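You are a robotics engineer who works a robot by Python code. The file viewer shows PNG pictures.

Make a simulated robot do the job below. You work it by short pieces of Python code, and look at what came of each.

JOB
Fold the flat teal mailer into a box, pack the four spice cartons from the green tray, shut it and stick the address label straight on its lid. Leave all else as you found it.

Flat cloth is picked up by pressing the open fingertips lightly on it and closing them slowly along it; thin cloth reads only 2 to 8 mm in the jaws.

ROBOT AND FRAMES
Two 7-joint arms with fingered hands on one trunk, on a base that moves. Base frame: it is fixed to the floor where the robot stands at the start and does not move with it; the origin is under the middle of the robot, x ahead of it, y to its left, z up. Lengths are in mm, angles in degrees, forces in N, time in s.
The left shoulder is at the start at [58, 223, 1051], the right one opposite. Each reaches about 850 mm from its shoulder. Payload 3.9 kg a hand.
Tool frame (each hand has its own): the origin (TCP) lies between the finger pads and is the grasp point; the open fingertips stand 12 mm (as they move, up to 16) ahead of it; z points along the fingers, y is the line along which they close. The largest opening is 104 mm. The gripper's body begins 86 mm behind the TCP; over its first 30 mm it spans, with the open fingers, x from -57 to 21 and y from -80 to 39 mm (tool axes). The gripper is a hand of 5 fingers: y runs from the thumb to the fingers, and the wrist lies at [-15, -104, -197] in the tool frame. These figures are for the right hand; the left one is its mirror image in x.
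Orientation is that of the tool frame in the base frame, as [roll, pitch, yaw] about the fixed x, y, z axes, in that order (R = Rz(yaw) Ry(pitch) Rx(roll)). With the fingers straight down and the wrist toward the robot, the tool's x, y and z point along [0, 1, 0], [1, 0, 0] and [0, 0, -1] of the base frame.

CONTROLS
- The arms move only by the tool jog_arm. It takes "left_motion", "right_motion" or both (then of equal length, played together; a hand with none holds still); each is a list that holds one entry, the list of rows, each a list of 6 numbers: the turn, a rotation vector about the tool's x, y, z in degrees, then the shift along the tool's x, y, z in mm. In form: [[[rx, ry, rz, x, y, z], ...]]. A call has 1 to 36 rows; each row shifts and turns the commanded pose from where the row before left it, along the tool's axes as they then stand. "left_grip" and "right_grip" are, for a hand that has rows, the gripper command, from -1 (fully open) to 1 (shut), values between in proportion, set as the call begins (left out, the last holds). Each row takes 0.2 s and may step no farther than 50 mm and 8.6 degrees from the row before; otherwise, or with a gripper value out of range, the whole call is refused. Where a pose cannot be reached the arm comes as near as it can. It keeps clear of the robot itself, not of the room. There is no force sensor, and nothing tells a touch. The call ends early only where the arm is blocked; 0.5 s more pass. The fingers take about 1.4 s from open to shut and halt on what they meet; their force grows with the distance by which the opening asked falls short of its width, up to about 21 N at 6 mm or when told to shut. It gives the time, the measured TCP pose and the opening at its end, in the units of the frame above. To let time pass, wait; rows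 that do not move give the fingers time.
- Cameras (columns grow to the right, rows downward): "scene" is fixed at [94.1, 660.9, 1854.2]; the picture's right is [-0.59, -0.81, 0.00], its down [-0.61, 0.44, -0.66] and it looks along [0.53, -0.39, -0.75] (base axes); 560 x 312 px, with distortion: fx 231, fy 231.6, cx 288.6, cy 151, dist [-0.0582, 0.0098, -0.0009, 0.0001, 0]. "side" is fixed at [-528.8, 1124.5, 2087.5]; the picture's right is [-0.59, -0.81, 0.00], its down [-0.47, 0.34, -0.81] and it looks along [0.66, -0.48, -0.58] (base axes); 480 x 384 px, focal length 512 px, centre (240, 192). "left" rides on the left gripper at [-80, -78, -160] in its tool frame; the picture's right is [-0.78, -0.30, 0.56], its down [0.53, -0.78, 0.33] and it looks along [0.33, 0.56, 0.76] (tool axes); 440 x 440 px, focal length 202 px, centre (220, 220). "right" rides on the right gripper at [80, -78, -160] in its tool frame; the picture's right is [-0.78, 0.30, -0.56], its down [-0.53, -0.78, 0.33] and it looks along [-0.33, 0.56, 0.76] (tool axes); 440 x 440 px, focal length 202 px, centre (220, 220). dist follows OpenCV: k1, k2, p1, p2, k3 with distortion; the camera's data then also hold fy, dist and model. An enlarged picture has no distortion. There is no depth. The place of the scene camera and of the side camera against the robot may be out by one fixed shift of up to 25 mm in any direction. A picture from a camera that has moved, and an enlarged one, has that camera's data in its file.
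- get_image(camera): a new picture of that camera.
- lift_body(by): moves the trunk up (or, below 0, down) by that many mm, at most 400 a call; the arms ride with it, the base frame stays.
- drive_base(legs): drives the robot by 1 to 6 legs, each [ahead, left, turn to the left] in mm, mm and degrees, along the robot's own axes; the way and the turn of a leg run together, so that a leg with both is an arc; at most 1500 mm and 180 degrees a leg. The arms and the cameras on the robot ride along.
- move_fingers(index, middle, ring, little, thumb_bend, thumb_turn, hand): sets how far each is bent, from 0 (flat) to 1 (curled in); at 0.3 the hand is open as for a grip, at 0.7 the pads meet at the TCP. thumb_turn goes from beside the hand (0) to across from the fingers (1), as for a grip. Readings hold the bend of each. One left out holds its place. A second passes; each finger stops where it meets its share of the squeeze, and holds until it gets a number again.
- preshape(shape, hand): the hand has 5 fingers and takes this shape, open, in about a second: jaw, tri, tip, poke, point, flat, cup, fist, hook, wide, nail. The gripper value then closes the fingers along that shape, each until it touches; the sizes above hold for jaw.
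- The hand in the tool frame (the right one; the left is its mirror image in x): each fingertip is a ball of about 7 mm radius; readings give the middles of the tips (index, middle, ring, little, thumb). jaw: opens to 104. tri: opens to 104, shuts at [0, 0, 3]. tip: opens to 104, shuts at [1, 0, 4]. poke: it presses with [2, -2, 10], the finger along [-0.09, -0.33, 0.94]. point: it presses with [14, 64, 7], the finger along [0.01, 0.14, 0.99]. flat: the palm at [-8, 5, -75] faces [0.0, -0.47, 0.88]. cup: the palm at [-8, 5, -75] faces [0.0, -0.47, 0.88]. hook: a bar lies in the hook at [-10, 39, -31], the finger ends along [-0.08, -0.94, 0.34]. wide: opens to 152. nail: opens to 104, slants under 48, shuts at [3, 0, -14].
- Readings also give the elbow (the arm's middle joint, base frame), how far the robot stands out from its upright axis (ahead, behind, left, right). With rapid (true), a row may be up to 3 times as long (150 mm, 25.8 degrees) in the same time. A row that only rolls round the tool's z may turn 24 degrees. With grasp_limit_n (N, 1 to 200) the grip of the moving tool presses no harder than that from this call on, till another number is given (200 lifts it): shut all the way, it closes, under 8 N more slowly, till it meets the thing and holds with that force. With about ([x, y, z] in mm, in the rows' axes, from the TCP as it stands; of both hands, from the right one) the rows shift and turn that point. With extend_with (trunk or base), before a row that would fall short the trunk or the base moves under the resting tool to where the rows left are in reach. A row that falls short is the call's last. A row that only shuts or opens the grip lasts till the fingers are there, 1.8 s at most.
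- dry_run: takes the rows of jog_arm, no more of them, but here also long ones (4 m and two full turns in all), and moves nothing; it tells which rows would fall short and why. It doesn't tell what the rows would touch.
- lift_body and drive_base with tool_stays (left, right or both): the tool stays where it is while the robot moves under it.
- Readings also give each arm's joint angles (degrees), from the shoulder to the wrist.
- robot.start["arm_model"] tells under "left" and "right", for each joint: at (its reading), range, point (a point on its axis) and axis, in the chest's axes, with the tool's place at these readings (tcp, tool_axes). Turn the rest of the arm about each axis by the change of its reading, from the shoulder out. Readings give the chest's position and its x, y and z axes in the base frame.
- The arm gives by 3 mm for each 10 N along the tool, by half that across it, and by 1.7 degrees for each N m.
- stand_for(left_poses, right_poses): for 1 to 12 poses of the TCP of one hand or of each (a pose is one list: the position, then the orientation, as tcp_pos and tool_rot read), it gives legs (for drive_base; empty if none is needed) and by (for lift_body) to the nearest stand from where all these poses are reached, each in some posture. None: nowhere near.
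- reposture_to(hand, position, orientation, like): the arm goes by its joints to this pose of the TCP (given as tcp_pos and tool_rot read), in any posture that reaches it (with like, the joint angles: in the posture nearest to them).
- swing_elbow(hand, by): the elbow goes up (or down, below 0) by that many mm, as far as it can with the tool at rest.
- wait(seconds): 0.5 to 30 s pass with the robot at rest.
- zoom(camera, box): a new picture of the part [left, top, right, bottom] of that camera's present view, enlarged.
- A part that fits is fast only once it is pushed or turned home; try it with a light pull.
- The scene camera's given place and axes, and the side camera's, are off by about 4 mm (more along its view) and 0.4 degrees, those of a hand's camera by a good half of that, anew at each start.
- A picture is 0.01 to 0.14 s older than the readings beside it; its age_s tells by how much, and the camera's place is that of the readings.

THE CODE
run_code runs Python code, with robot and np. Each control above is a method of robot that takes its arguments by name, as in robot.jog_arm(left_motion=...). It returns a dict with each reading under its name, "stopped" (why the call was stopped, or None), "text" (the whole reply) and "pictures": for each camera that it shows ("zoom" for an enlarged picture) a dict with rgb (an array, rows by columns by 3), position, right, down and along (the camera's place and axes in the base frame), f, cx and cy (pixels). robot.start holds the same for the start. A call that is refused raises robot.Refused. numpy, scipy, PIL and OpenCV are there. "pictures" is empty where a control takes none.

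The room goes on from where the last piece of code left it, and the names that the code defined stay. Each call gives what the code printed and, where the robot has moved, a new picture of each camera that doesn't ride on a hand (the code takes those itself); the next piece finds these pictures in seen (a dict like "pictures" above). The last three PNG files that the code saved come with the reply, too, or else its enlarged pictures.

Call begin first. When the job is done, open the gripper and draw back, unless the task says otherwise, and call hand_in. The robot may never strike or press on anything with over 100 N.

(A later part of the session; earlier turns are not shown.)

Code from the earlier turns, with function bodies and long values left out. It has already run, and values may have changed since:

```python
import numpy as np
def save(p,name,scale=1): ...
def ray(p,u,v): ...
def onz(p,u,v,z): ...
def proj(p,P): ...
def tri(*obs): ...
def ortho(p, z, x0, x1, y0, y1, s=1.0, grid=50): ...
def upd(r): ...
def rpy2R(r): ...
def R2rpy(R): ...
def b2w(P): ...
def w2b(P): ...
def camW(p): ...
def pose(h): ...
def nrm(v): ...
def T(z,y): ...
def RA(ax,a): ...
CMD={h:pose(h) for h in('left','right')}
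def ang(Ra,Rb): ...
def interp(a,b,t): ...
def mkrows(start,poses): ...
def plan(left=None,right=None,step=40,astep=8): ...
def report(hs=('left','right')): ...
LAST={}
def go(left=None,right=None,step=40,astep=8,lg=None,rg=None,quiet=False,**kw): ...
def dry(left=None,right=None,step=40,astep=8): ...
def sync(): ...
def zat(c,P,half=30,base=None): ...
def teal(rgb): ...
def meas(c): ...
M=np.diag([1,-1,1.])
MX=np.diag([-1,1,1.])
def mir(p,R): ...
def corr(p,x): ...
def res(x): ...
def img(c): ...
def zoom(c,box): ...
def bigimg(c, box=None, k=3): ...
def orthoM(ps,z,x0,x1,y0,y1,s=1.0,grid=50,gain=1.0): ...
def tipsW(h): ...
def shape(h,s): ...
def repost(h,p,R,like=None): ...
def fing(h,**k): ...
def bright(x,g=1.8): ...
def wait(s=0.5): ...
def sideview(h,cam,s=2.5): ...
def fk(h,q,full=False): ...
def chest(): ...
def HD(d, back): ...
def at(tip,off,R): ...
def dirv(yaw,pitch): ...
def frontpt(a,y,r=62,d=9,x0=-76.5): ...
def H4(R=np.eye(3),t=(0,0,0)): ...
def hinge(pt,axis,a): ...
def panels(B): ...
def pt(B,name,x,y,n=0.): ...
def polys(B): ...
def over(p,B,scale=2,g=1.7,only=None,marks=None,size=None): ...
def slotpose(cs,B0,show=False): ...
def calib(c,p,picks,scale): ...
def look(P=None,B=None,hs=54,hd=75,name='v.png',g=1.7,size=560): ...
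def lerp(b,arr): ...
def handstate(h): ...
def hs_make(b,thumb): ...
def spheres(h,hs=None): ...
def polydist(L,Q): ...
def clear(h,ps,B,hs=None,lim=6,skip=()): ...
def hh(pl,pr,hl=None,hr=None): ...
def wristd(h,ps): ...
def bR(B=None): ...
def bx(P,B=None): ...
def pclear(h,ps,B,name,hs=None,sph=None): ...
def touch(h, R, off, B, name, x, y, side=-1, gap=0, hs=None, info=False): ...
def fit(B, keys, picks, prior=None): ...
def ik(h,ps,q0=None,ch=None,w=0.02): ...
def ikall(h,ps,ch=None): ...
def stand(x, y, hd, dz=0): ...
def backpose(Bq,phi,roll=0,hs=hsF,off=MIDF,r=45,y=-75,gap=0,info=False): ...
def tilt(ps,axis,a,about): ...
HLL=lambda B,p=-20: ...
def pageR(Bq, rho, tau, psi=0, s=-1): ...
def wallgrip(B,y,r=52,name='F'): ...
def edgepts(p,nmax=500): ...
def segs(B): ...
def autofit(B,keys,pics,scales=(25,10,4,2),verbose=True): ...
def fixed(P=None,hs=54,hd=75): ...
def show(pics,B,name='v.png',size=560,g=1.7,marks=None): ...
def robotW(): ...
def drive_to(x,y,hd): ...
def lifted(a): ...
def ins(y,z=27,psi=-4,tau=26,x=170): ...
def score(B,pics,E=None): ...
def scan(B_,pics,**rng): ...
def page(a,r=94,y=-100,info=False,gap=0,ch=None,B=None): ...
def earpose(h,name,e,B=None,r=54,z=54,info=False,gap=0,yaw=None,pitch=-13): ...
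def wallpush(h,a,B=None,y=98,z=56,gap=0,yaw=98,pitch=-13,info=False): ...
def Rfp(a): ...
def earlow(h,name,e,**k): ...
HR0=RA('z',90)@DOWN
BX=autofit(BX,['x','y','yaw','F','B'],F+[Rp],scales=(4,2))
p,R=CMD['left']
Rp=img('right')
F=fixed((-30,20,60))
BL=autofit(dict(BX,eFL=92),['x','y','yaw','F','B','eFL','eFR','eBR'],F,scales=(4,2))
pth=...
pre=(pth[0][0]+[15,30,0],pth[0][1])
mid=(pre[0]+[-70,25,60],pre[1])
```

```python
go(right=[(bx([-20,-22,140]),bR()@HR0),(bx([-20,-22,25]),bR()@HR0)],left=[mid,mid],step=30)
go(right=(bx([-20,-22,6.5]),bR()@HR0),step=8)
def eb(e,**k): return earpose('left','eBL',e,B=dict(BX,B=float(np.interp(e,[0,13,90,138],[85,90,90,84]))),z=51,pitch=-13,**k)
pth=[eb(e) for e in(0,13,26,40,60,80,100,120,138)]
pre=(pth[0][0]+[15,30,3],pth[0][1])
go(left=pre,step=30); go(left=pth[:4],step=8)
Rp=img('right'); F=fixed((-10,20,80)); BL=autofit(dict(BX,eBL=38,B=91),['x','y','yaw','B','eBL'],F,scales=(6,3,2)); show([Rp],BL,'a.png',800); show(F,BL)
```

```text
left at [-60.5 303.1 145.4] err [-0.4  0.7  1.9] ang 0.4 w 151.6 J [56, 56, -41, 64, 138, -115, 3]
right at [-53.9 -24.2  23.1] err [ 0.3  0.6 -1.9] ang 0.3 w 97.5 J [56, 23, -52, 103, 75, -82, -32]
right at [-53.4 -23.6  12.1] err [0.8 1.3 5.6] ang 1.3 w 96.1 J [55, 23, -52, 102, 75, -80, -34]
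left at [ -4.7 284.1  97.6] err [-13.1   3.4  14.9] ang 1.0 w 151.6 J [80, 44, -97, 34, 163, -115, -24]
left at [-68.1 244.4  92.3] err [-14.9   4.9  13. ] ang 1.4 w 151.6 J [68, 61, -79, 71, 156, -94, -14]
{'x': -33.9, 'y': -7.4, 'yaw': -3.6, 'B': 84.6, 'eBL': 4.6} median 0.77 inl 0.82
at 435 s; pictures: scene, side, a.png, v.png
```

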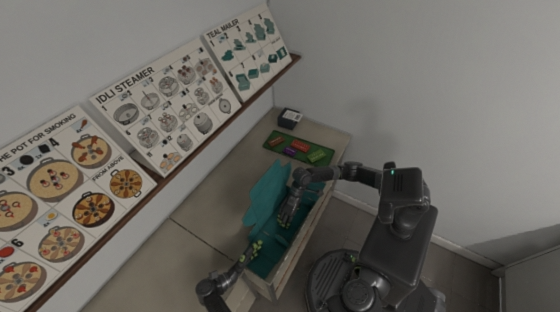

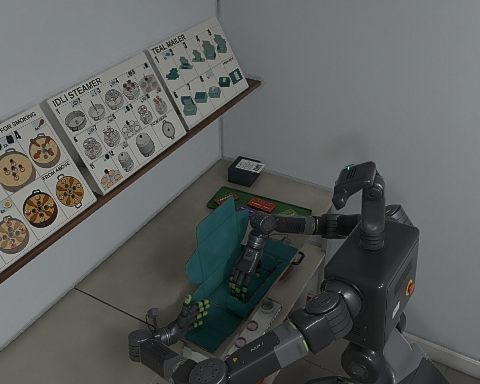

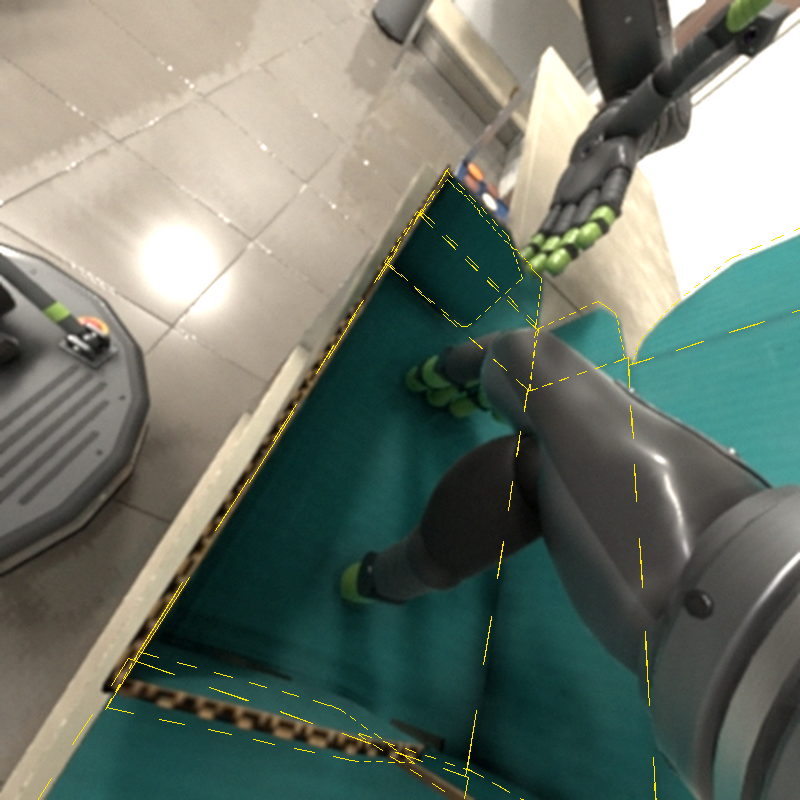

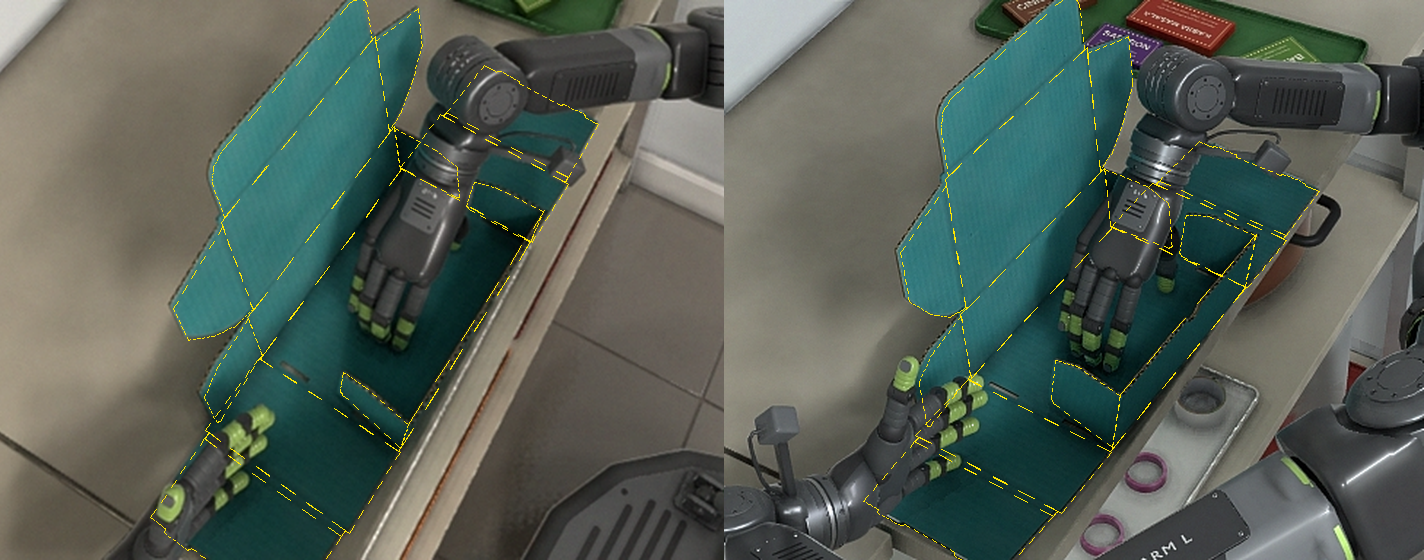

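```python
CMD['left']=pose('left')
_go=go
def go(left=None,right=None,tol=9,**k):
    ok=_go(left=left,right=right,**k); t=LAST['r']['text']
    extra=[ln for ln in t.split('\n') if 'short' in ln or 'block' in ln or 'stopp' in ln]
    if extra:
        print('!!',extra); ok=False
        for h,w in(('left',left),('right',right)):
            if w is not None and np.linalg.norm(pose(h)[0]-CMD[h][0])>4: CMD[h]=pose(h)
    for h,w in(('left',left),('right',right)):
        if w is not None and np.linalg.norm(pose(h)[0]-CMD[h][0])>tol: print('!! large error',h); ok=False
    return ok
BX.update(x=-33.9,y=-7.4,yaw=-3.6)
p,R=CMD['left']; go(left=(p+[0,50,20],R),step=20)
fing('left',index=0.2,middle=0.2,ring=0.2,little=0.1); wait(0.5)
hsB=handstate('left'); print(hsB)
def eb(e,info=False,gap=0):
    Bq=dict(BX,B=float(np.interp(e,[0,13,90,138],[85,90,90,84])),eBL=e)
    R=bR(Bq)@M@HD(dirv(np.interp(e,[0,60,138],[90,82,66]),-13),[1,0,0])@MX
    ps=touch('left',R,hsB['tips'][1]*[-1,1,1],Bq,'eBL',76.5+49,117.5+54,hs=hsB,gap=gap)
    if info: print(e,pclear('left',ps,Bq,'eBL',hsB)[1:],clear('left',ps,Bq,hsB,lim=6,skip=['eBL']),ik('left',ps)[0])
    return ps
pth=[eb(e,True) for e in(0,13,26,40,60,80,100,120,138)]
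pre=(pth[0][0]+[14,32,3],pth[0][1]); mid=(pre[0]+[-50,15,10],pre[1])
print(ik('left',pre)); print(dry(left=[mid,pre]+pth))
for t in np.linspace(0,1,6): print(clear('left',interp(CMD['left'],mid,t),BX,lim=10),clear('left',interp(mid,pre,t),BX,lim=10))
```

```text
left at [-67.4 293.7 109.9] err [ 0.8 -0.8 -2.4] ang 0.1 w 151.6 J [69, 63, -77, 66, 156, -102, -15]
{'b': [0.2, 0.2, 0.2, 0.1, 0.35, 0.04], 'tips': array([[  8.4,  72.1,  -2.8],
       [-10.1,  76.3,   0.3],
       [-29. ,  74. ,  -4.9],
       [-52.9,  70.8, -30.1],
       [107.7, -28.1, -80.4]])}
0 (np.str_('index'), array([144.6, 172.4,  -8.3])) {} [  55.9   34.   -27.2   42.9  117.5 -110.2   -5.1]
13 (np.str_('index'), array([144.7, 172.5,  -8.4])) {} [  49.2   38.3  -25.8   54.4  121.5 -105.3   -1.2]
26 (np.str_('index'), array([144.7, 172.5,  -8.4])) {'SL:little': 6.0, 'mL:little': 6.0, 'IL:little': 6.0} [  44.1   40.5  -23.3   62.   122.8 -101.6    1.1]
40 (np.str_('middle'), array([125.5, 171.5,  -8.4])) {'SL:little': 5.0, 'mL:little': 5.0} [ 38.8  42.1 -20.4  69.2 123.3 -97.8   3.4]
60 (np.str_('middle'), array([125.5, 171.5,  -8.4])) {'SL:little': 5.0} [ 32.   43.  -16.2  78.2 122.7 -92.5   6.4]
80 (np.str_('middle'), array([125.5, 171.5,  -8.4])) {'SL:little': 5.0} [ 25.2  42.6 -11.8  87.2 120.4 -86.    9.8]
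100 (np.str_('middle'), array([125.5, 171.5,  -8.4])) {} [ 20.7  41.2  -9.2  94.1 117.  -80.   13.2]
120 (np.str_('middle'), array([125.5, 171.5,  -8.4])) {} [ 18.5  39.5  -8.7  99.1 113.  -74.1  16.5]
138 (np.str_('middle'), array([125.5, 171.5,  -8.4])) {} [ 18.   38.1  -9.5 101.9 109.1 -69.1  19.2]
(array([  67.4,   35.4,  -49.6,   26.3,  130.6, -113. ,  -15.9]), np.float64(0.6040244108999742), array([-149.9,  381.5,  180.4]))
every row is in reach
left fingertips at the last pose, as now bent (base frame): [[501.0, 454.0, 854.0], [504.0, 455.0, 834.0], [501.0, 464.0, 818.0], [498.0, 495.0, 801.0], [423.0, 517.0, 979.0]]
{} {}
{} {}
{} {}
{} {}
{} {}
{} {'table:little': 9.0}
at 442 s; pictures: scene, side
```

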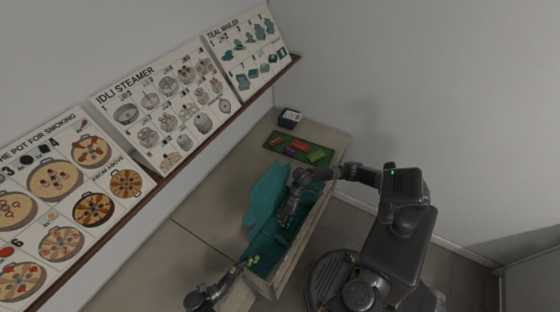

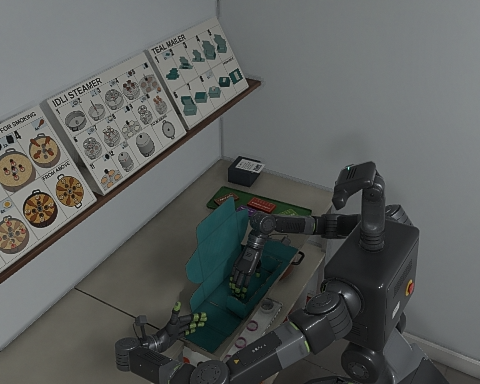

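```python
def eb(e,info=False,gap=0):
    Bq=dict(BX,B=float(np.interp(e,[0,13,90,138],[85,90,90,84])),eBL=e)
    R=bR(Bq)@M@HD(dirv(np.interp(e,[0,60,138],[80,76,64]),-13),[1,0,0])@MX
    ps=touch('left',R,hsB['tips'][1]*[-1,1,1],Bq,'eBL',76.5+48,117.5+55,hs=hsB,gap=gap)
    if info: print(e,pclear('left',ps,Bq,'eBL',hsB)[1:],clear('left',ps,Bq,hsB,lim=6,skip=['eBL']),ik('left',ps)[0])
    return ps
pth=[eb(e,e<30) for e in(0,13,26,40,60,80,100,120,138)]
pre=(pth[0][0]+[10,32,3],pth[0][1]); mid=(pre[0]+[-50,10,10],pre[1]); print(ik('left',pre))
if go(left=[mid,pre],step=25):
    go(left=[(pth[0][0]+[8,0,2],pth[0][1])]+pth[:4],step=8)
Rp=img('right'); F=fixed((-10,20,80)); BL=autofit(dict(BX,eBL=38,B=91),['x','y','yaw','B','eBL'],F,scales=(6,3,2)); show([Rp],BL,'a.png',800); show(F,BL)
```

```text
0 (np.str_('index'), array([143.5, 173.2,  -8.3])) {} [ 43.6  38.3 -18.8  60.7 118.7 -98.    1.7]
13 (np.str_('index'), array([143.7, 173.5,  -8.4])) {} [ 38.2  40.7 -16.5  68.  120.2 -95.4   3.7]
26 (np.str_('index'), array([143.7, 173.7,  -8.4])) {'IL:little': 4.0, 'mL:little': 5.0} [ 34.2  41.9 -14.5  73.1 120.8 -93.1   5.1]
(array([  47.8,   38.9,  -19.1,   52.2,  118.1, -103.2,   -1.8]), np.float64(0.07330678510168742), array([-210.4,  410.5,  121.6]))
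left at [ 22.2 240.1  72.4] err [-2.2 -1.3 -0.8] ang 0.4 w 145.9 J [58, 50, -55, 54, 145, -92, -11]
left at [-32.2 201.3  70.1] err [-0.1 -1.3 -0.8] ang 0.2 w 145.9 J [46, 60, -51, 79, 147, -75, -8]
{'x': -34.1, 'y': -7.2, 'yaw': -3.5, 'B': 92.5, 'eBL': 39.5} median 0.77 inl 0.81
at 450 s; pictures: scene, side, a.png, v.png
```

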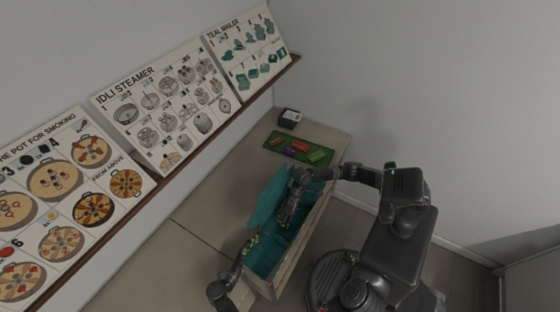

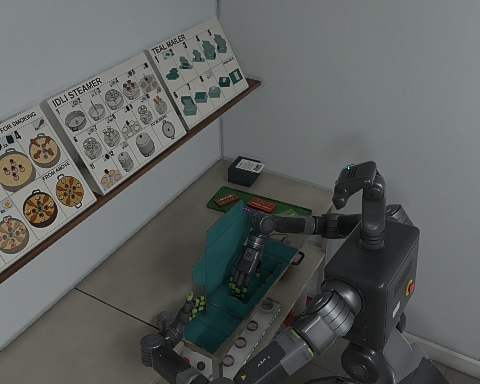

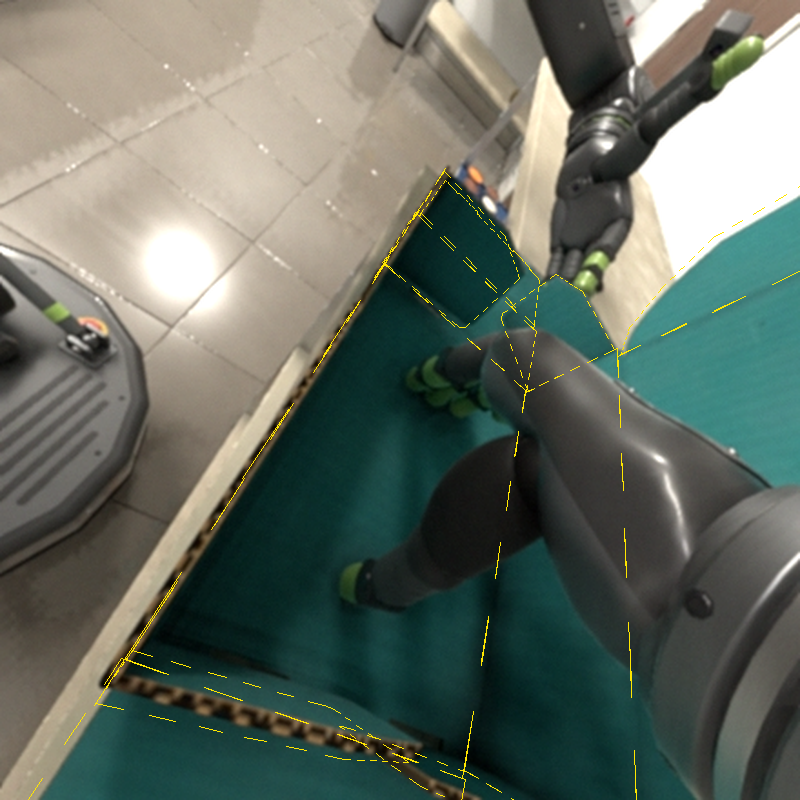

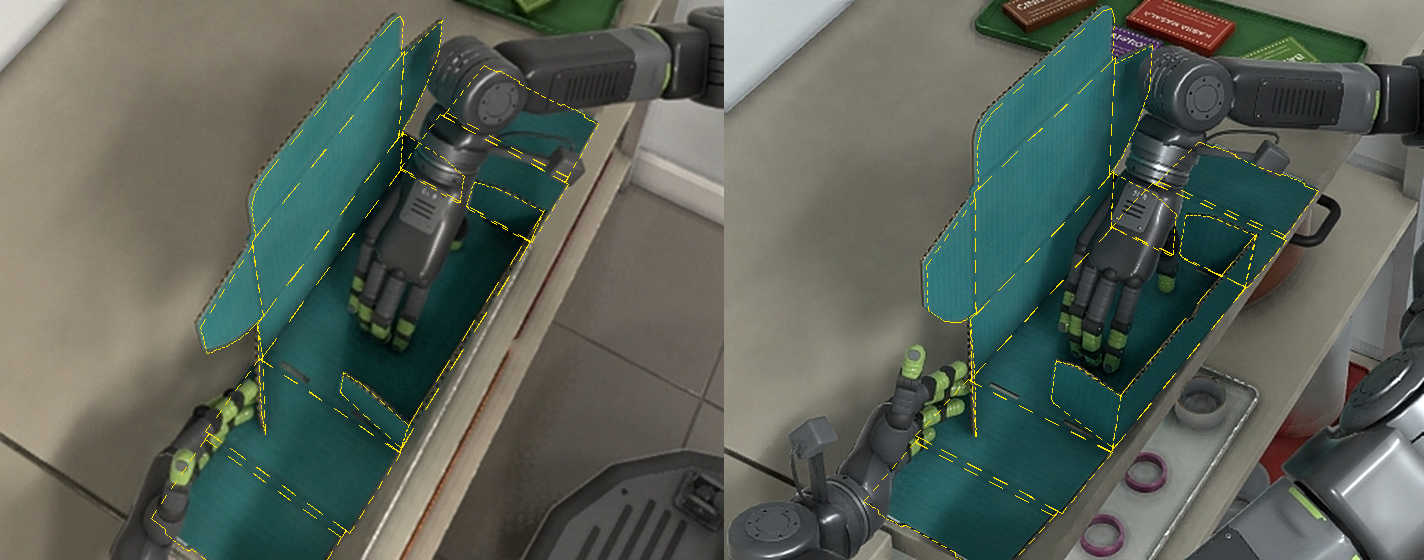

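```python
go(left=pth[4:],step=10)
go(left=[eb(e,gap=2) for e in(120,100,80,65)],step=15)
p,R=CMD['left']; go(left=(p+[-40,110,60],R),step=30)
Rp=img('right'); F=fixed((-20,0,80))
BL=scan(dict(BX,eBL=90),F,B=range(72,94,3),eBL=range(75,105,5))
BL=autofit(BL,['x','y','yaw','B','F','eBL','eFL'],F,scales=(4,2)); show([Rp],BL,'a.png',800); show(F,BL)
```

```text
left at [-56.  104.5  74. ] err [ 0.6 -1.8  1.7] ang 0.2 w 147.4 J [39, 63, -53, 104, 144, -41, -2]
left at [-52.2 185.7  71.2] err [-0.5 -0.8  0.7] ang 0.4 w 145.7 J [43, 63, -51, 87, 149, -68, -8]
left at [-93.2 294.2 132.7] err [-1.5 -2.3  2.2] ang 0.3 w 145.7 J [36, 80, -45, 88, 160, -80, -13]
{'x': -34.4, 'y': -7.8, 'yaw': -3.4, 'B': 77.7, 'F': 82.9, 'eBL': 91.1, 'eFL': 97.0} median 0.92 inl 0.83
at 460 s; pictures: scene, side, a.png, v.png
```

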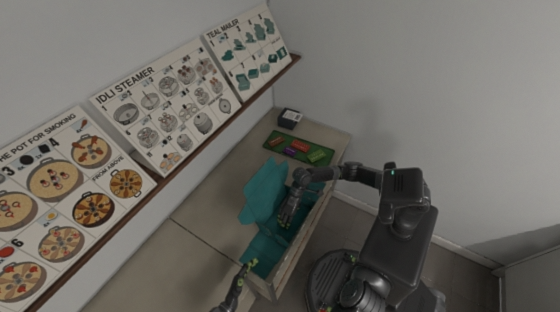

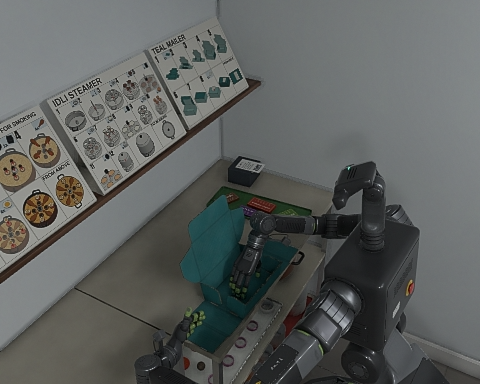

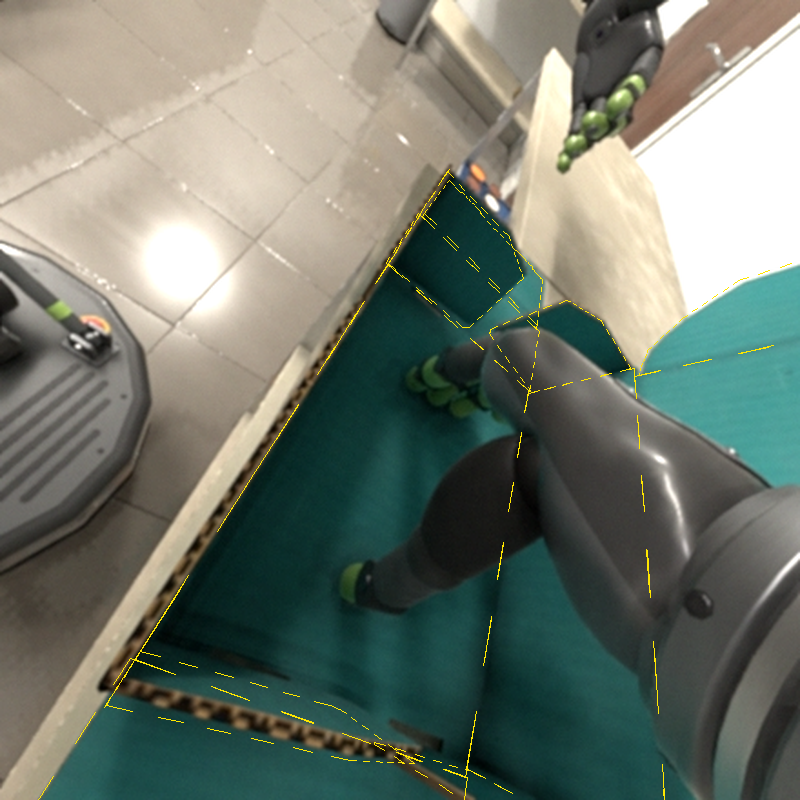

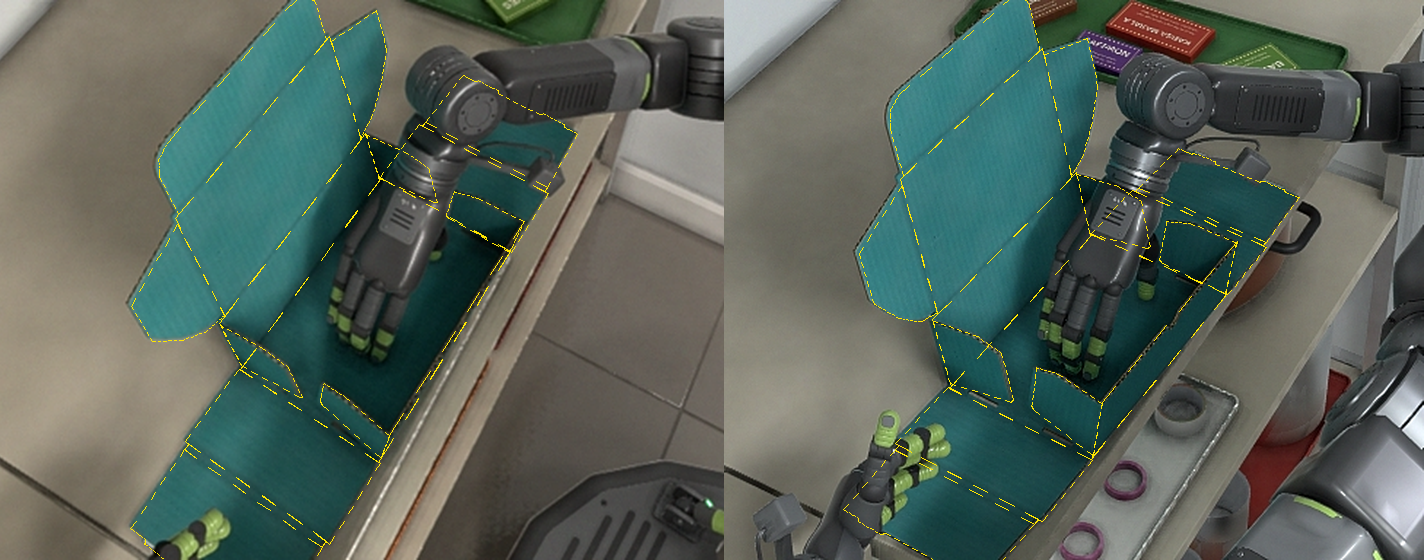

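```python
BX.update(x=-34.3,y=-7.5,yaw=-3.4,B=77.7,F=83,eBL=91,eFL=97)
def wp(a,info=False):
    Bq=dict(BX,B=a); R=bR(Bq)@M@HD(dirv(82,-13),[1,0,0])@MX
    ps=touch('left',R,hsB['tips'][1]*[-1,1,1],Bq,'B',76.5+52,103,hs=hsB)
    if info: print(a,clear('left',ps,Bq,hsB,lim=6),ik('left',ps)[0])
    return ps
pth=[wp(a,True) for a in(77,82,87)]
pre=(pth[0][0]+[14,0,0],pth[0][1]); out=(pre[0]+[0,105,0],pre[1]); mid=(out[0]+[-60,10,15],out[1])
print(ik('left',out)[:2],dry(left=[mid,out,pre]+pth))
for a_,b_ in((CMD['left'],mid),(mid,out),(out,pre)): print([clear('left',interp(a_,b_,t),BX,lim=8) for t in np.linspace(0,1,6)])
```

```text
77 {'B:index': 0.0, 'lid:index': 3.0, 'eBL:index': 4.0, 'dL:index': 4.0, 'B:middle': 5.0} [ 45.   32.7 -22.2  64.1 116.  -92.7   5.6]
82 {'B:index': 0.0, 'lid:index': 3.0, 'B:middle': 4.0, 'dL:index': 4.0, 'eBL:index': 5.0} [ 43.9  33.5 -22.   66.4 116.6 -92.    6.5]
87 {'B:index': 0.0, 'B:middle': 2.0, 'lid:index': 3.0, 'dL:index': 4.0, 'B:ring': 5.0, 'eBL:index': 5.0} [ 42.7  34.2 -21.7  68.6 117.1 -91.4   7.2]
(array([  52.8,   36.7,  -20.7,   43.9,  115.6, -107.2,   -5.1]), np.float64(0.09103836257021977)) every row is in reach
left fingertips at the last pose, as now bent (base frame): [[543.0, 493.0, 852.0], [540.0, 491.0, 835.0], [542.0, 501.0, 816.0], [546.0, 530.0, 797.0], [489.0, 577.0, 977.0]]
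[{}, {}, {}, {}, {}, {}]
[{}, {}, {}, {}, {}, {'table:little': 7.0}]
[{'table:little': 7.0}, {'table:little': 7.0}, {'table:little': 7.0}, {'table:little': 7.0}, {'table:little': 7.0}, {'table:little': 7.0}]
at 462 s; pictures: scene, side
```

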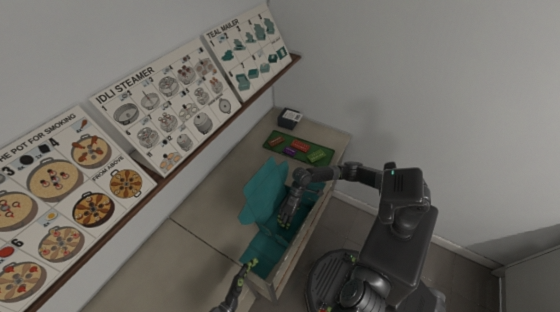

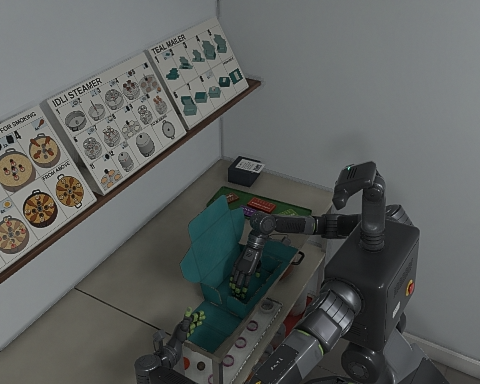

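```python
if go(left=[mid,out,pre],step=25):
    go(left=pth,step=4); go(left=[pre,out,mid],step=25)
    p,R=CMD['left']; go(left=(p+[-60,50,70],R),step=30)
F=fixed((-20,0,100)); BL=scan(BX,F,B=range(76,96,2)); BX=autofit(BL,['x','y','yaw','B','F'],F,scales=(4,2)); show(F,BX)
```

```text
left at [ 36.2 139.1  70.5] err [ 1.6 -2.2 -0.9] ang 0.2 w 145.7 J [58, 41, -54, 59, 140, -82, -5]
left at [ 10.1 142.   74.7] err [ 1.4 -0.  -0.4] ang 0.2 w 145.7 J [54, 46, -53, 69, 140, -79, -3]
left at [-25.4 253.6  87.8] err [-0.  -2.7  1.4] ang 0.2 w 145.7 J [51, 58, -50, 68, 147, -90, -9]
left at [-85.6 306.2 157.6] err [-0.3 -0.1  1.2] ang 0.2 w 145.7 J [44, 76, -45, 82, 156, -90, -7]
{'x': -34.8, 'y': -7.3, 'yaw': -3.4, 'B': 90.5, 'F': 83.5} median 0.98 inl 0.79
at 474 s; pictures: scene, side, v.png
```

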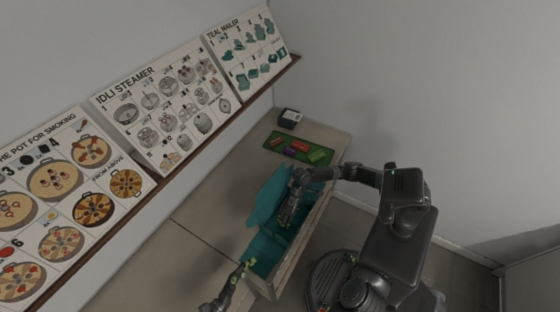

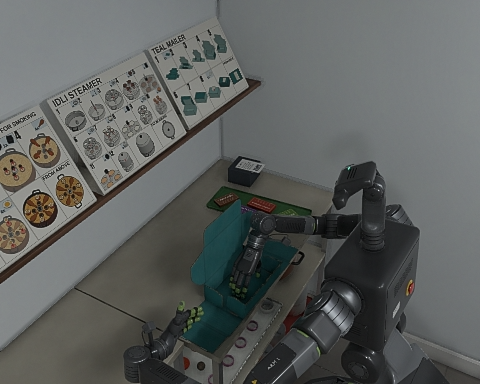

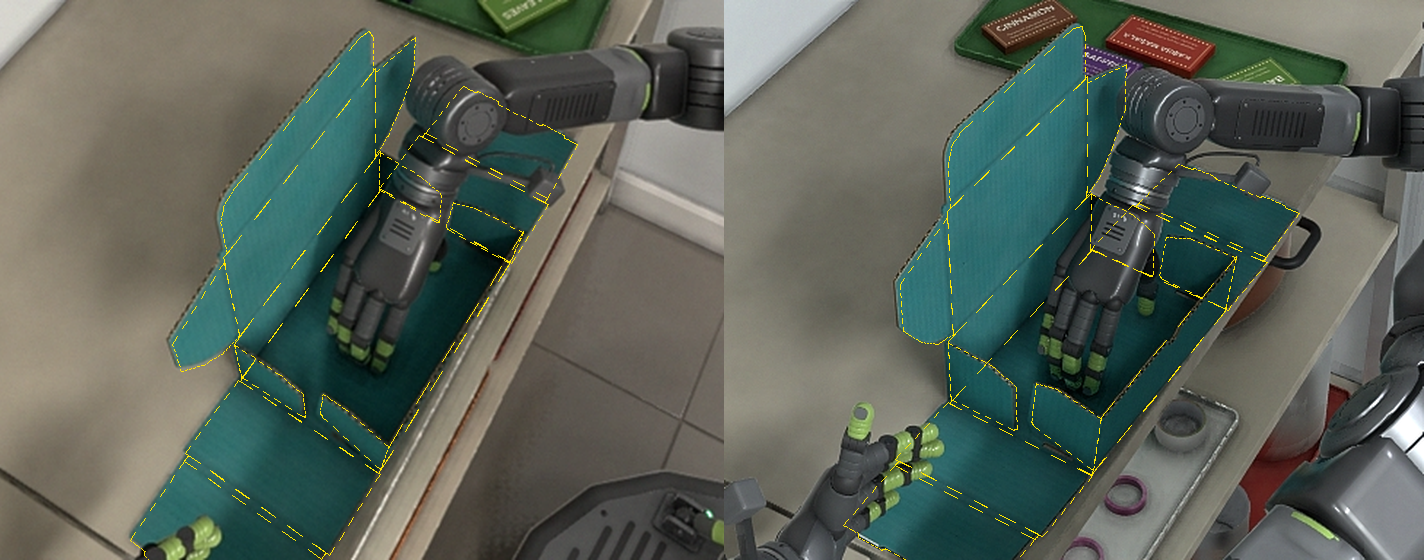

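```python
HB=RA('y',7)@HR0
go(right=(bx([-20,-22,20]),bR()@HR0),step=8)
B1=dict(BX,x=-70,y=0,yaw=0)
pth=[(bx([-50,-22,21]),bR()@HB),(bx([-63,-22,21]),bR()@HB),(bx([-63,-22,21],dict(BX,x=-50,yaw=-1,y=-7)),RA('z',-1)@HB),(bx([-63,-22,21],dict(BX,x=-70,yaw=1,y=-7)),RA('z',1)@HB)]
print(clear('right',pth[1],BX,lim=8),dry(right=pth))
go(right=pth,step=5,astep=2)
p,R=CMD['right']; go(right=(p+[35,0,8],HR0),step=15)
F=fixed((-50,0,100)); BL=scan(B1,F,x=range(-80,-50,4),yaw=range(-4,5,2),y=range(-12,4,4),F=range(74,90,5)); BX=autofit(BL,['x','y','yaw','B','F'],F,scales=(4,2)); show(F,BX)
```

```text
right at [-56.5 -27.8  20.1] err [-0.4  0.3  0.1] ang 0.2 w 96.3 J [55, 24, -52, 104, 74, -81, -30]
{'F:index': 0.0, 'F:thumb': 3.0, 'base:middle': 5.0, 'F:thenar': 6.0, 'F:indexP': 7.0, 'base:ring': 8.0} every row is in reach
right fingertips at the last pose, as now bent (base frame): [[387.0, 352.0, 797.0], [401.0, 360.0, 794.0], [417.0, 369.0, 796.0], [433.0, 374.0, 813.0], [443.0, 249.0, 798.0]]
right at [-132.4  -29.7   19.6] err [ 0.2  0.4 -1.4] ang 0.3 w 96.4 J [51, 27, -53, 114, 78, -84, -24]
right at [-97.6 -30.4  28.1] err [-0.  -0.3 -0.9] ang 0.0 w 96.4 J [53, 26, -52, 113, 75, -82, -27]
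{'x': -69.3, 'y': -5.0, 'yaw': 2.4, 'B': 88.4, 'F': 80.5} median 0.94 inl 0.80
at 483 s; pictures: scene, side, v.png
```

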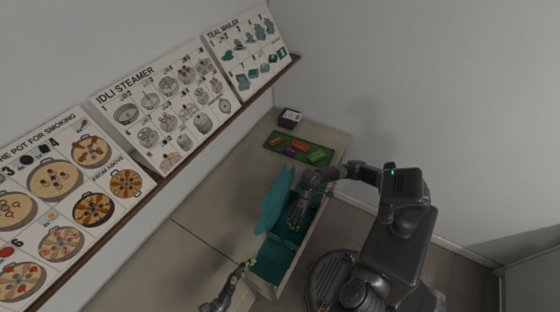

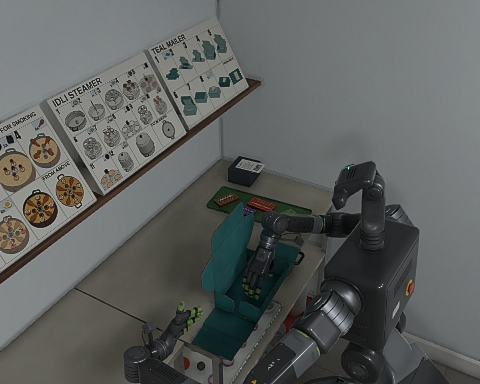

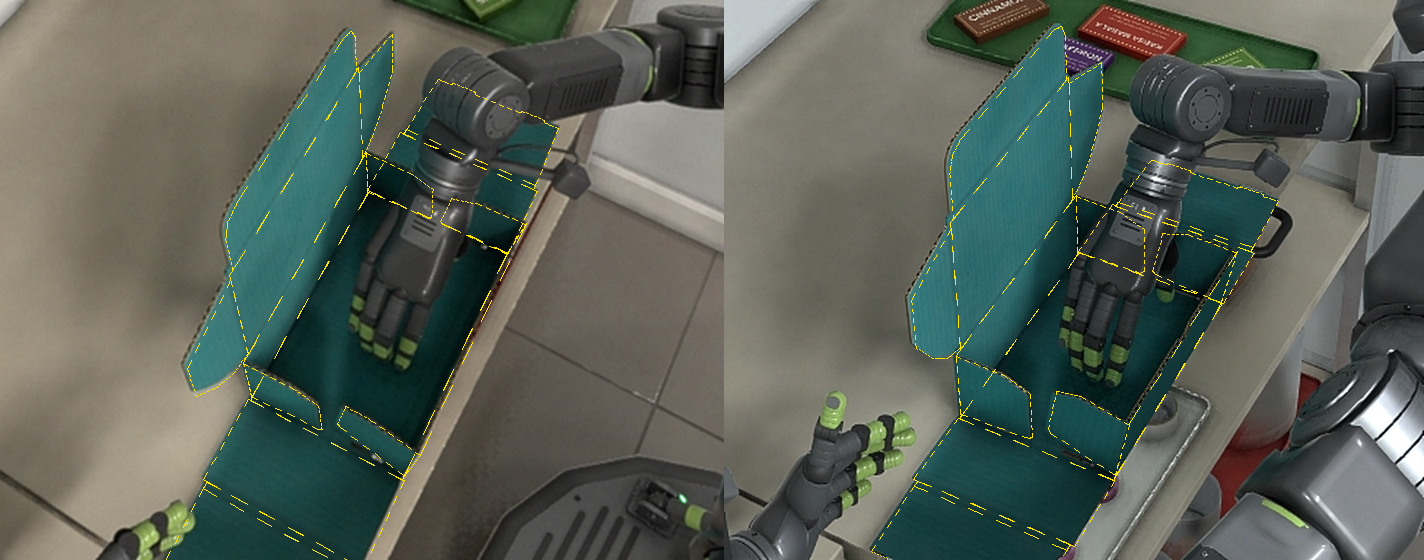

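```python
go(right=(bx([-20,-22,150]),bR()@HR0),step=30)
drive_to(-560,-5,0); upd(robot.lift_body(by=30)); sync()
fing('left',index=0,middle=0,ring=0,little=0); wait(0.5)
hsL=handstate('left'); midL=hsL['tips'][1]*[-1,1,1]
def flatR(h,yaw,pitch,B=None):
    R=HD(dirv(yaw,pitch),[0,0,1]); return bR(B)@(M@R@MX if h=='left' else R)
def sidelift(h,a,hs,info=False,gap=0,B=None):
    n='L' if h=='left' else 'R'; s=1 if h=='left' else -1
    Bq=dict(B or BX); Bq['S'+n]=a
    R=flatR(h,np.interp(a,[0,25,60,90],[8,20,42,52]),np.interp(a,[0,25,60,90],[14,8,-5,-10]),Bq)
    ps=touch(h,R,hs['tips'][1]*[-s,1,1],Bq,'S'+n,float(np.interp(a,[0,25,60],[-60,-52,-35])),s*(120.3+58),hs=hs,gap=gap)
    if info: print(a,pclear(h,ps,Bq,'S'+n,hs)[1:],clear(h,ps,Bq,hs,lim=5,skip=['S'+n]),ik(h,ps)[:2])
    return ps
pth=[sidelift('left',a,hsL,True) for a in(0,10,20,30,45,60,75,88)]
def frontpush(h,a,hs,y=70): 
    s=1 if h=='left' else -1
    return touch(h,flatR(h,30,-8),hs['tips'][1]*[-s,1,1],dict(BX,F=a),'F',-76.5-62,s*y,hs=hs)
fp=[frontpush('left',a,hsL) for a in(66,78,85)]
pre=(pth[0][0]+[-40,0,-8],pth[0][1])
print(dry(left=[(fp[0][0]+[0,120,60],fp[0][1])]+fp+[fp[0],(pre[0]+[0,0,60],pre[1]),pre]+pth,step=50))
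print(dry(right=[(bx([-5,25,150]),bR()@HR0),(bx([-5,25,10]),bR()@HR0)]),clear('right',(bx([-5,25,13]),bR()@HR0),dict(BX,SL=90),lim=12,skip=['base']))
```

```text
right at [-88.5 -27.5 146.9] err [-0.1  0.3 -3.1] ang 0.3 w 96.4 J [68, 22, -46, 111, 87, -93, -20]
robot [-566.4   -6.2   -0.1]
0 (np.str_('middle'), array([-60. , 178.3,  -8.4])) {'mL:ring': 4.0, 'IL:ring': 5.0} (array([-22.1,  18.1, -20.4, 102.6,  52.4,  26.4, -43.1]), np.float64(0.0002981837786441291))
10 (np.str_('index'), array([-70.9, 156.8,  -8.3])) {} (array([-23.7,  20.2, -16.5, 106.7,  48.5,  17.9, -37.4]), np.float64(0.00040329098558799365))
20 (np.str_('index'), array([-69.5, 158.9,  -8.3])) {} (array([-24.2,  23.7, -14. , 110. ,  43.9,  11.1, -29.7]), np.float64(0.03997746128201318))
30 (np.str_('index'), array([-67.4, 161.9,  -8.3])) {} (array([-23.4,  30.7, -13.7, 113.1,  47.1,   5.7, -27.2]), np.float64(0.040689378230442816))
45 (np.str_('index'), array([-62.9, 167.6,  -8.3])) {} (array([-19.4,  44.8, -15.5, 116.7,  50.6,  -1. , -19.3]), np.float64(0.0006603468839191951))
60 (np.str_('index'), array([-57.9, 173.4,  -8.3])) {} (array([-12.2,  56. , -18.1, 117.8,  83.4,  -8.7, -42.4]), np.float64(0.003308336222540416))
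75 (np.str_('index'), array([-58.8, 177.4,  -8.3])) {} (array([-11.6,  50.2, -10. , 118.6,  83.6, -24.2, -44.7]), np.float64(0.0012459859029433165))
88 (np.str_('index'), array([-59.4, 180. ,  -8.3])) {} (array([ -7.5,  49. ,  -9.4, 118.6,  83.2, -32.4, -43.9]), np.float64(0.03369448193311747))
left hand would fall short: row 12, 13 (row 12: joint 4 at its end (1 is at the shoulder); short by 14.0 mm and 7.0 degrees; another posture of the arm reaches the last pose; with extend_with the robot looks for a place from which the rows are in reach)
left fingertips at the last pose, as now bent (base frame): [[352.0, 442.0, 844.0], [370.0, 459.0, 840.0], [371.0, 482.0, 840.0], [358.0, 513.0, 843.0], [188.0, 411.0, 827.0]]
every row is in reach
right fingertips at the last pose, as now bent (base frame): [[415.0, 421.0, 788.0], [430.0, 430.0, 787.0], [445.0, 438.0, 791.0], [460.0, 442.0, 810.0], [474.0, 319.0, 789.0]] {'table:middle': 2.0, 'table:index': 3.0, 'table:thumb': 4.0, 'table:ring': 6.0}
at 493 s; pictures: scene, side
```

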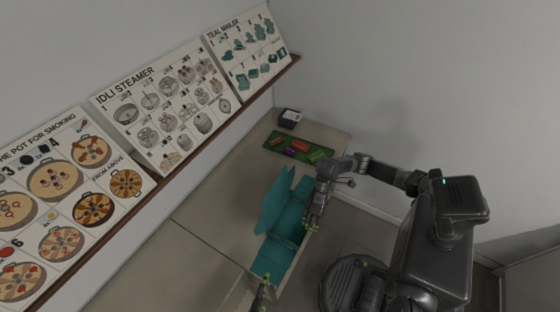

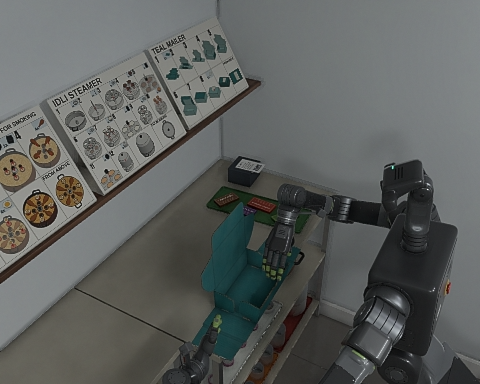

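```python
upd(robot.lift_body(by=50)); sync(); print(chest()[0])
def frontpush(h,a,hs,y=70): 
    s=1 if h=='left' else -1
    return touch(h,flatR(h,42,-5),hs['tips'][1]*[-s,1,1],dict(BX,F=a),'F',-76.5-60,s*y,hs=hs)
fp=[frontpush('left',a,hsL) for a in(70,78,85)]
print(dry(left=[(fp[0][0]+[0,120,60],fp[0][1])]+fp+[fp[0],(pre[0]+[0,0,60],pre[1]),pre]+pth,step=50))
print(dry(right=[(bx([-5,25,150]),bR()@HR0),(bx([-5,25,10]),bR()@HR0)]))
for a_,b_ in((CMD['left'],(fp[0][0]+[0,120,60],fp[0][1])),((fp[0][0]+[0,120,60],fp[0][1]),fp[0]),(fp[0],(pre[0]+[0,0,60],pre[1])),((pre[0]+[0,0,60],pre[1]),pre)): print([clear('left',interp(a_,b_,t),BX,lim=8) for t in np.linspace(0,1,6)])
print(hh(fp[2],(bx([-5,25,13]),bR()@HR0)),hh(pth[-1],(bx([-5,25,13]),bR()@HR0)))
```

```text
[-581.6   -2.7  392.1]
every row is in reach
left fingertips at the last pose, as now bent (base frame): [[351.0, 441.0, 844.0], [370.0, 458.0, 840.0], [370.0, 481.0, 840.0], [357.0, 512.0, 843.0], [187.0, 410.0, 827.0]]
every row is in reach
right fingertips at the last pose, as now bent (base frame): [[416.0, 419.0, 788.0], [431.0, 428.0, 787.0], [446.0, 437.0, 791.0], [461.0, 441.0, 810.0], [475.0, 318.0, 789.0]]
[{}, {}, {}, {}, {}, {}]
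[{}, {}, {}, {}, {'F:ring': 7.0}, {}]
[{}, {'F:ring': 8.0}, {}, {}, {}, {}]
[{}, {}, {}, {}, {}, {}]
(65, 'ring', 'indexP') (50, 'middle', 'middleP')
at 497 s; pictures: scene, side
```

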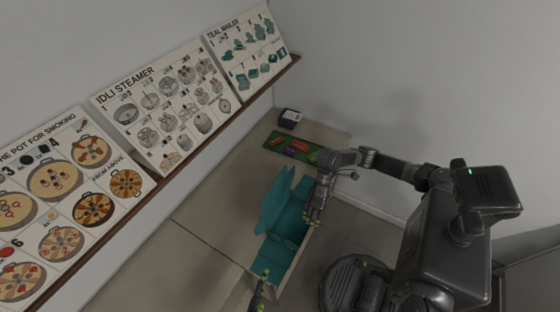

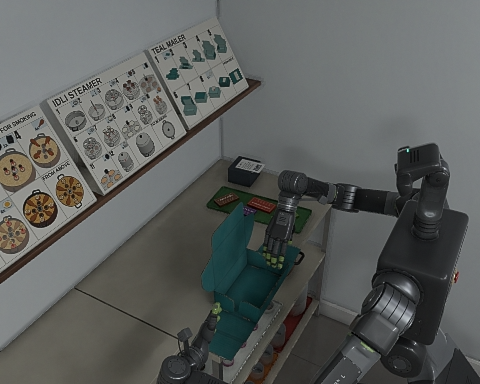

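```python
go(right=[(bx([-8,25,150]),bR()@HR0),(bx([-8,25,25]),bR()@HR0)],left=[(fp[0][0]+[0,120,60],fp[0][1]),fp[0]],step=30)
go(right=(bx([-8,25,6]),bR()@HR0),step=8)
go(left=fp[1:],step=4); go(left=fp[0],step=10)
Rp=img('right'); F=fixed((-60,40,80)); BX=autofit(dict(BX,F=86),['x','y','yaw','F','B'],F,scales=(4,2)); BL=autofit(BX,['x','y','yaw','F'],[Rp],scales=(4,2))
pth=[sidelift('left',a,hsL) for a in(0,10,20,30,45,60,75,88)]
pre=(pth[0][0]+[-40,0,-8],pth[0][1])
go(left=[(pre[0]+[0,0,60],pre[1]),pre],step=30)
go(left=[(pth[0][0]+[0,0,-7],pth[0][1])]+pth[:5],step=8); report(['right'])
Rp=img('right'); F=fixed((-60,60,80)); BL=autofit(dict(BX,SL=45),['x','y','yaw','SL','IL'],F,scales=(6,3,2)); show(F,BL); show([Rp,img('left')],BL,'a.png',700)
```

```text
left at [-249.8  102.1  -22.4] err [-0.1  2.2  0.3] ang 0.2 w 152.4 J [-28, 11, -4, 121, 64, -36, -62]
right at [-79.   17.8  24. ] err [-0.6 -1.8 -1. ] ang 0.3 w 96.4 J [54, 13, -55, 72, 75, -72, -50]
right at [-78.5  19.3  13.9] err [-0.2 -0.4  7.9] ang 1.0 w 96.0 J [52, 13, -55, 71, 75, -71, -53]
left at [-237.6  100.3  -14.9] err [-1.5 -0.3  0.5] ang 0.2 w 152.4 J [-26, 14, -6, 121, 61, -34, -56]
left at [-251.3   98.6  -20.8] err [-1.6 -1.3  1.9] ang 0.2 w 152.4 J [-28, 15, -6, 121, 63, -32, -58]
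{'x': -70.0, 'y': -6.0, 'yaw': 2.1, 'F': 85.3, 'B': 88.2} median 0.93 inl 0.81
{'x': -65.1, 'y': -6.2, 'yaw': 1.4, 'F': 84.6} median 0.38 inl 0.84
left at [-223.6  164.2 -110.3] err [1.3 0.9 0.5] ang 0.5 w 152.4 J [-21, 22, -30, 88, 49, 41, -35]
left at [-183.3  194.5  -55. ] err [ 0.3  2.3 -1.3] ang 0.3 w 152.4 J [-12, 48, -31, 105, 57, 10, -23]
right at [-77.8  22.9  12.6] err [0.6 3.2 6.6] ang 1.5 w 91.8 J [52, 13, -55, 71, 75, -71, -53]
{'x': -69.1, 'y': -3.8, 'yaw': 2.6, 'SL': 39.0, 'IL': 3.0} median 0.86 inl 0.73
at 519 s; pictures: scene, side, v.png, a.png
```

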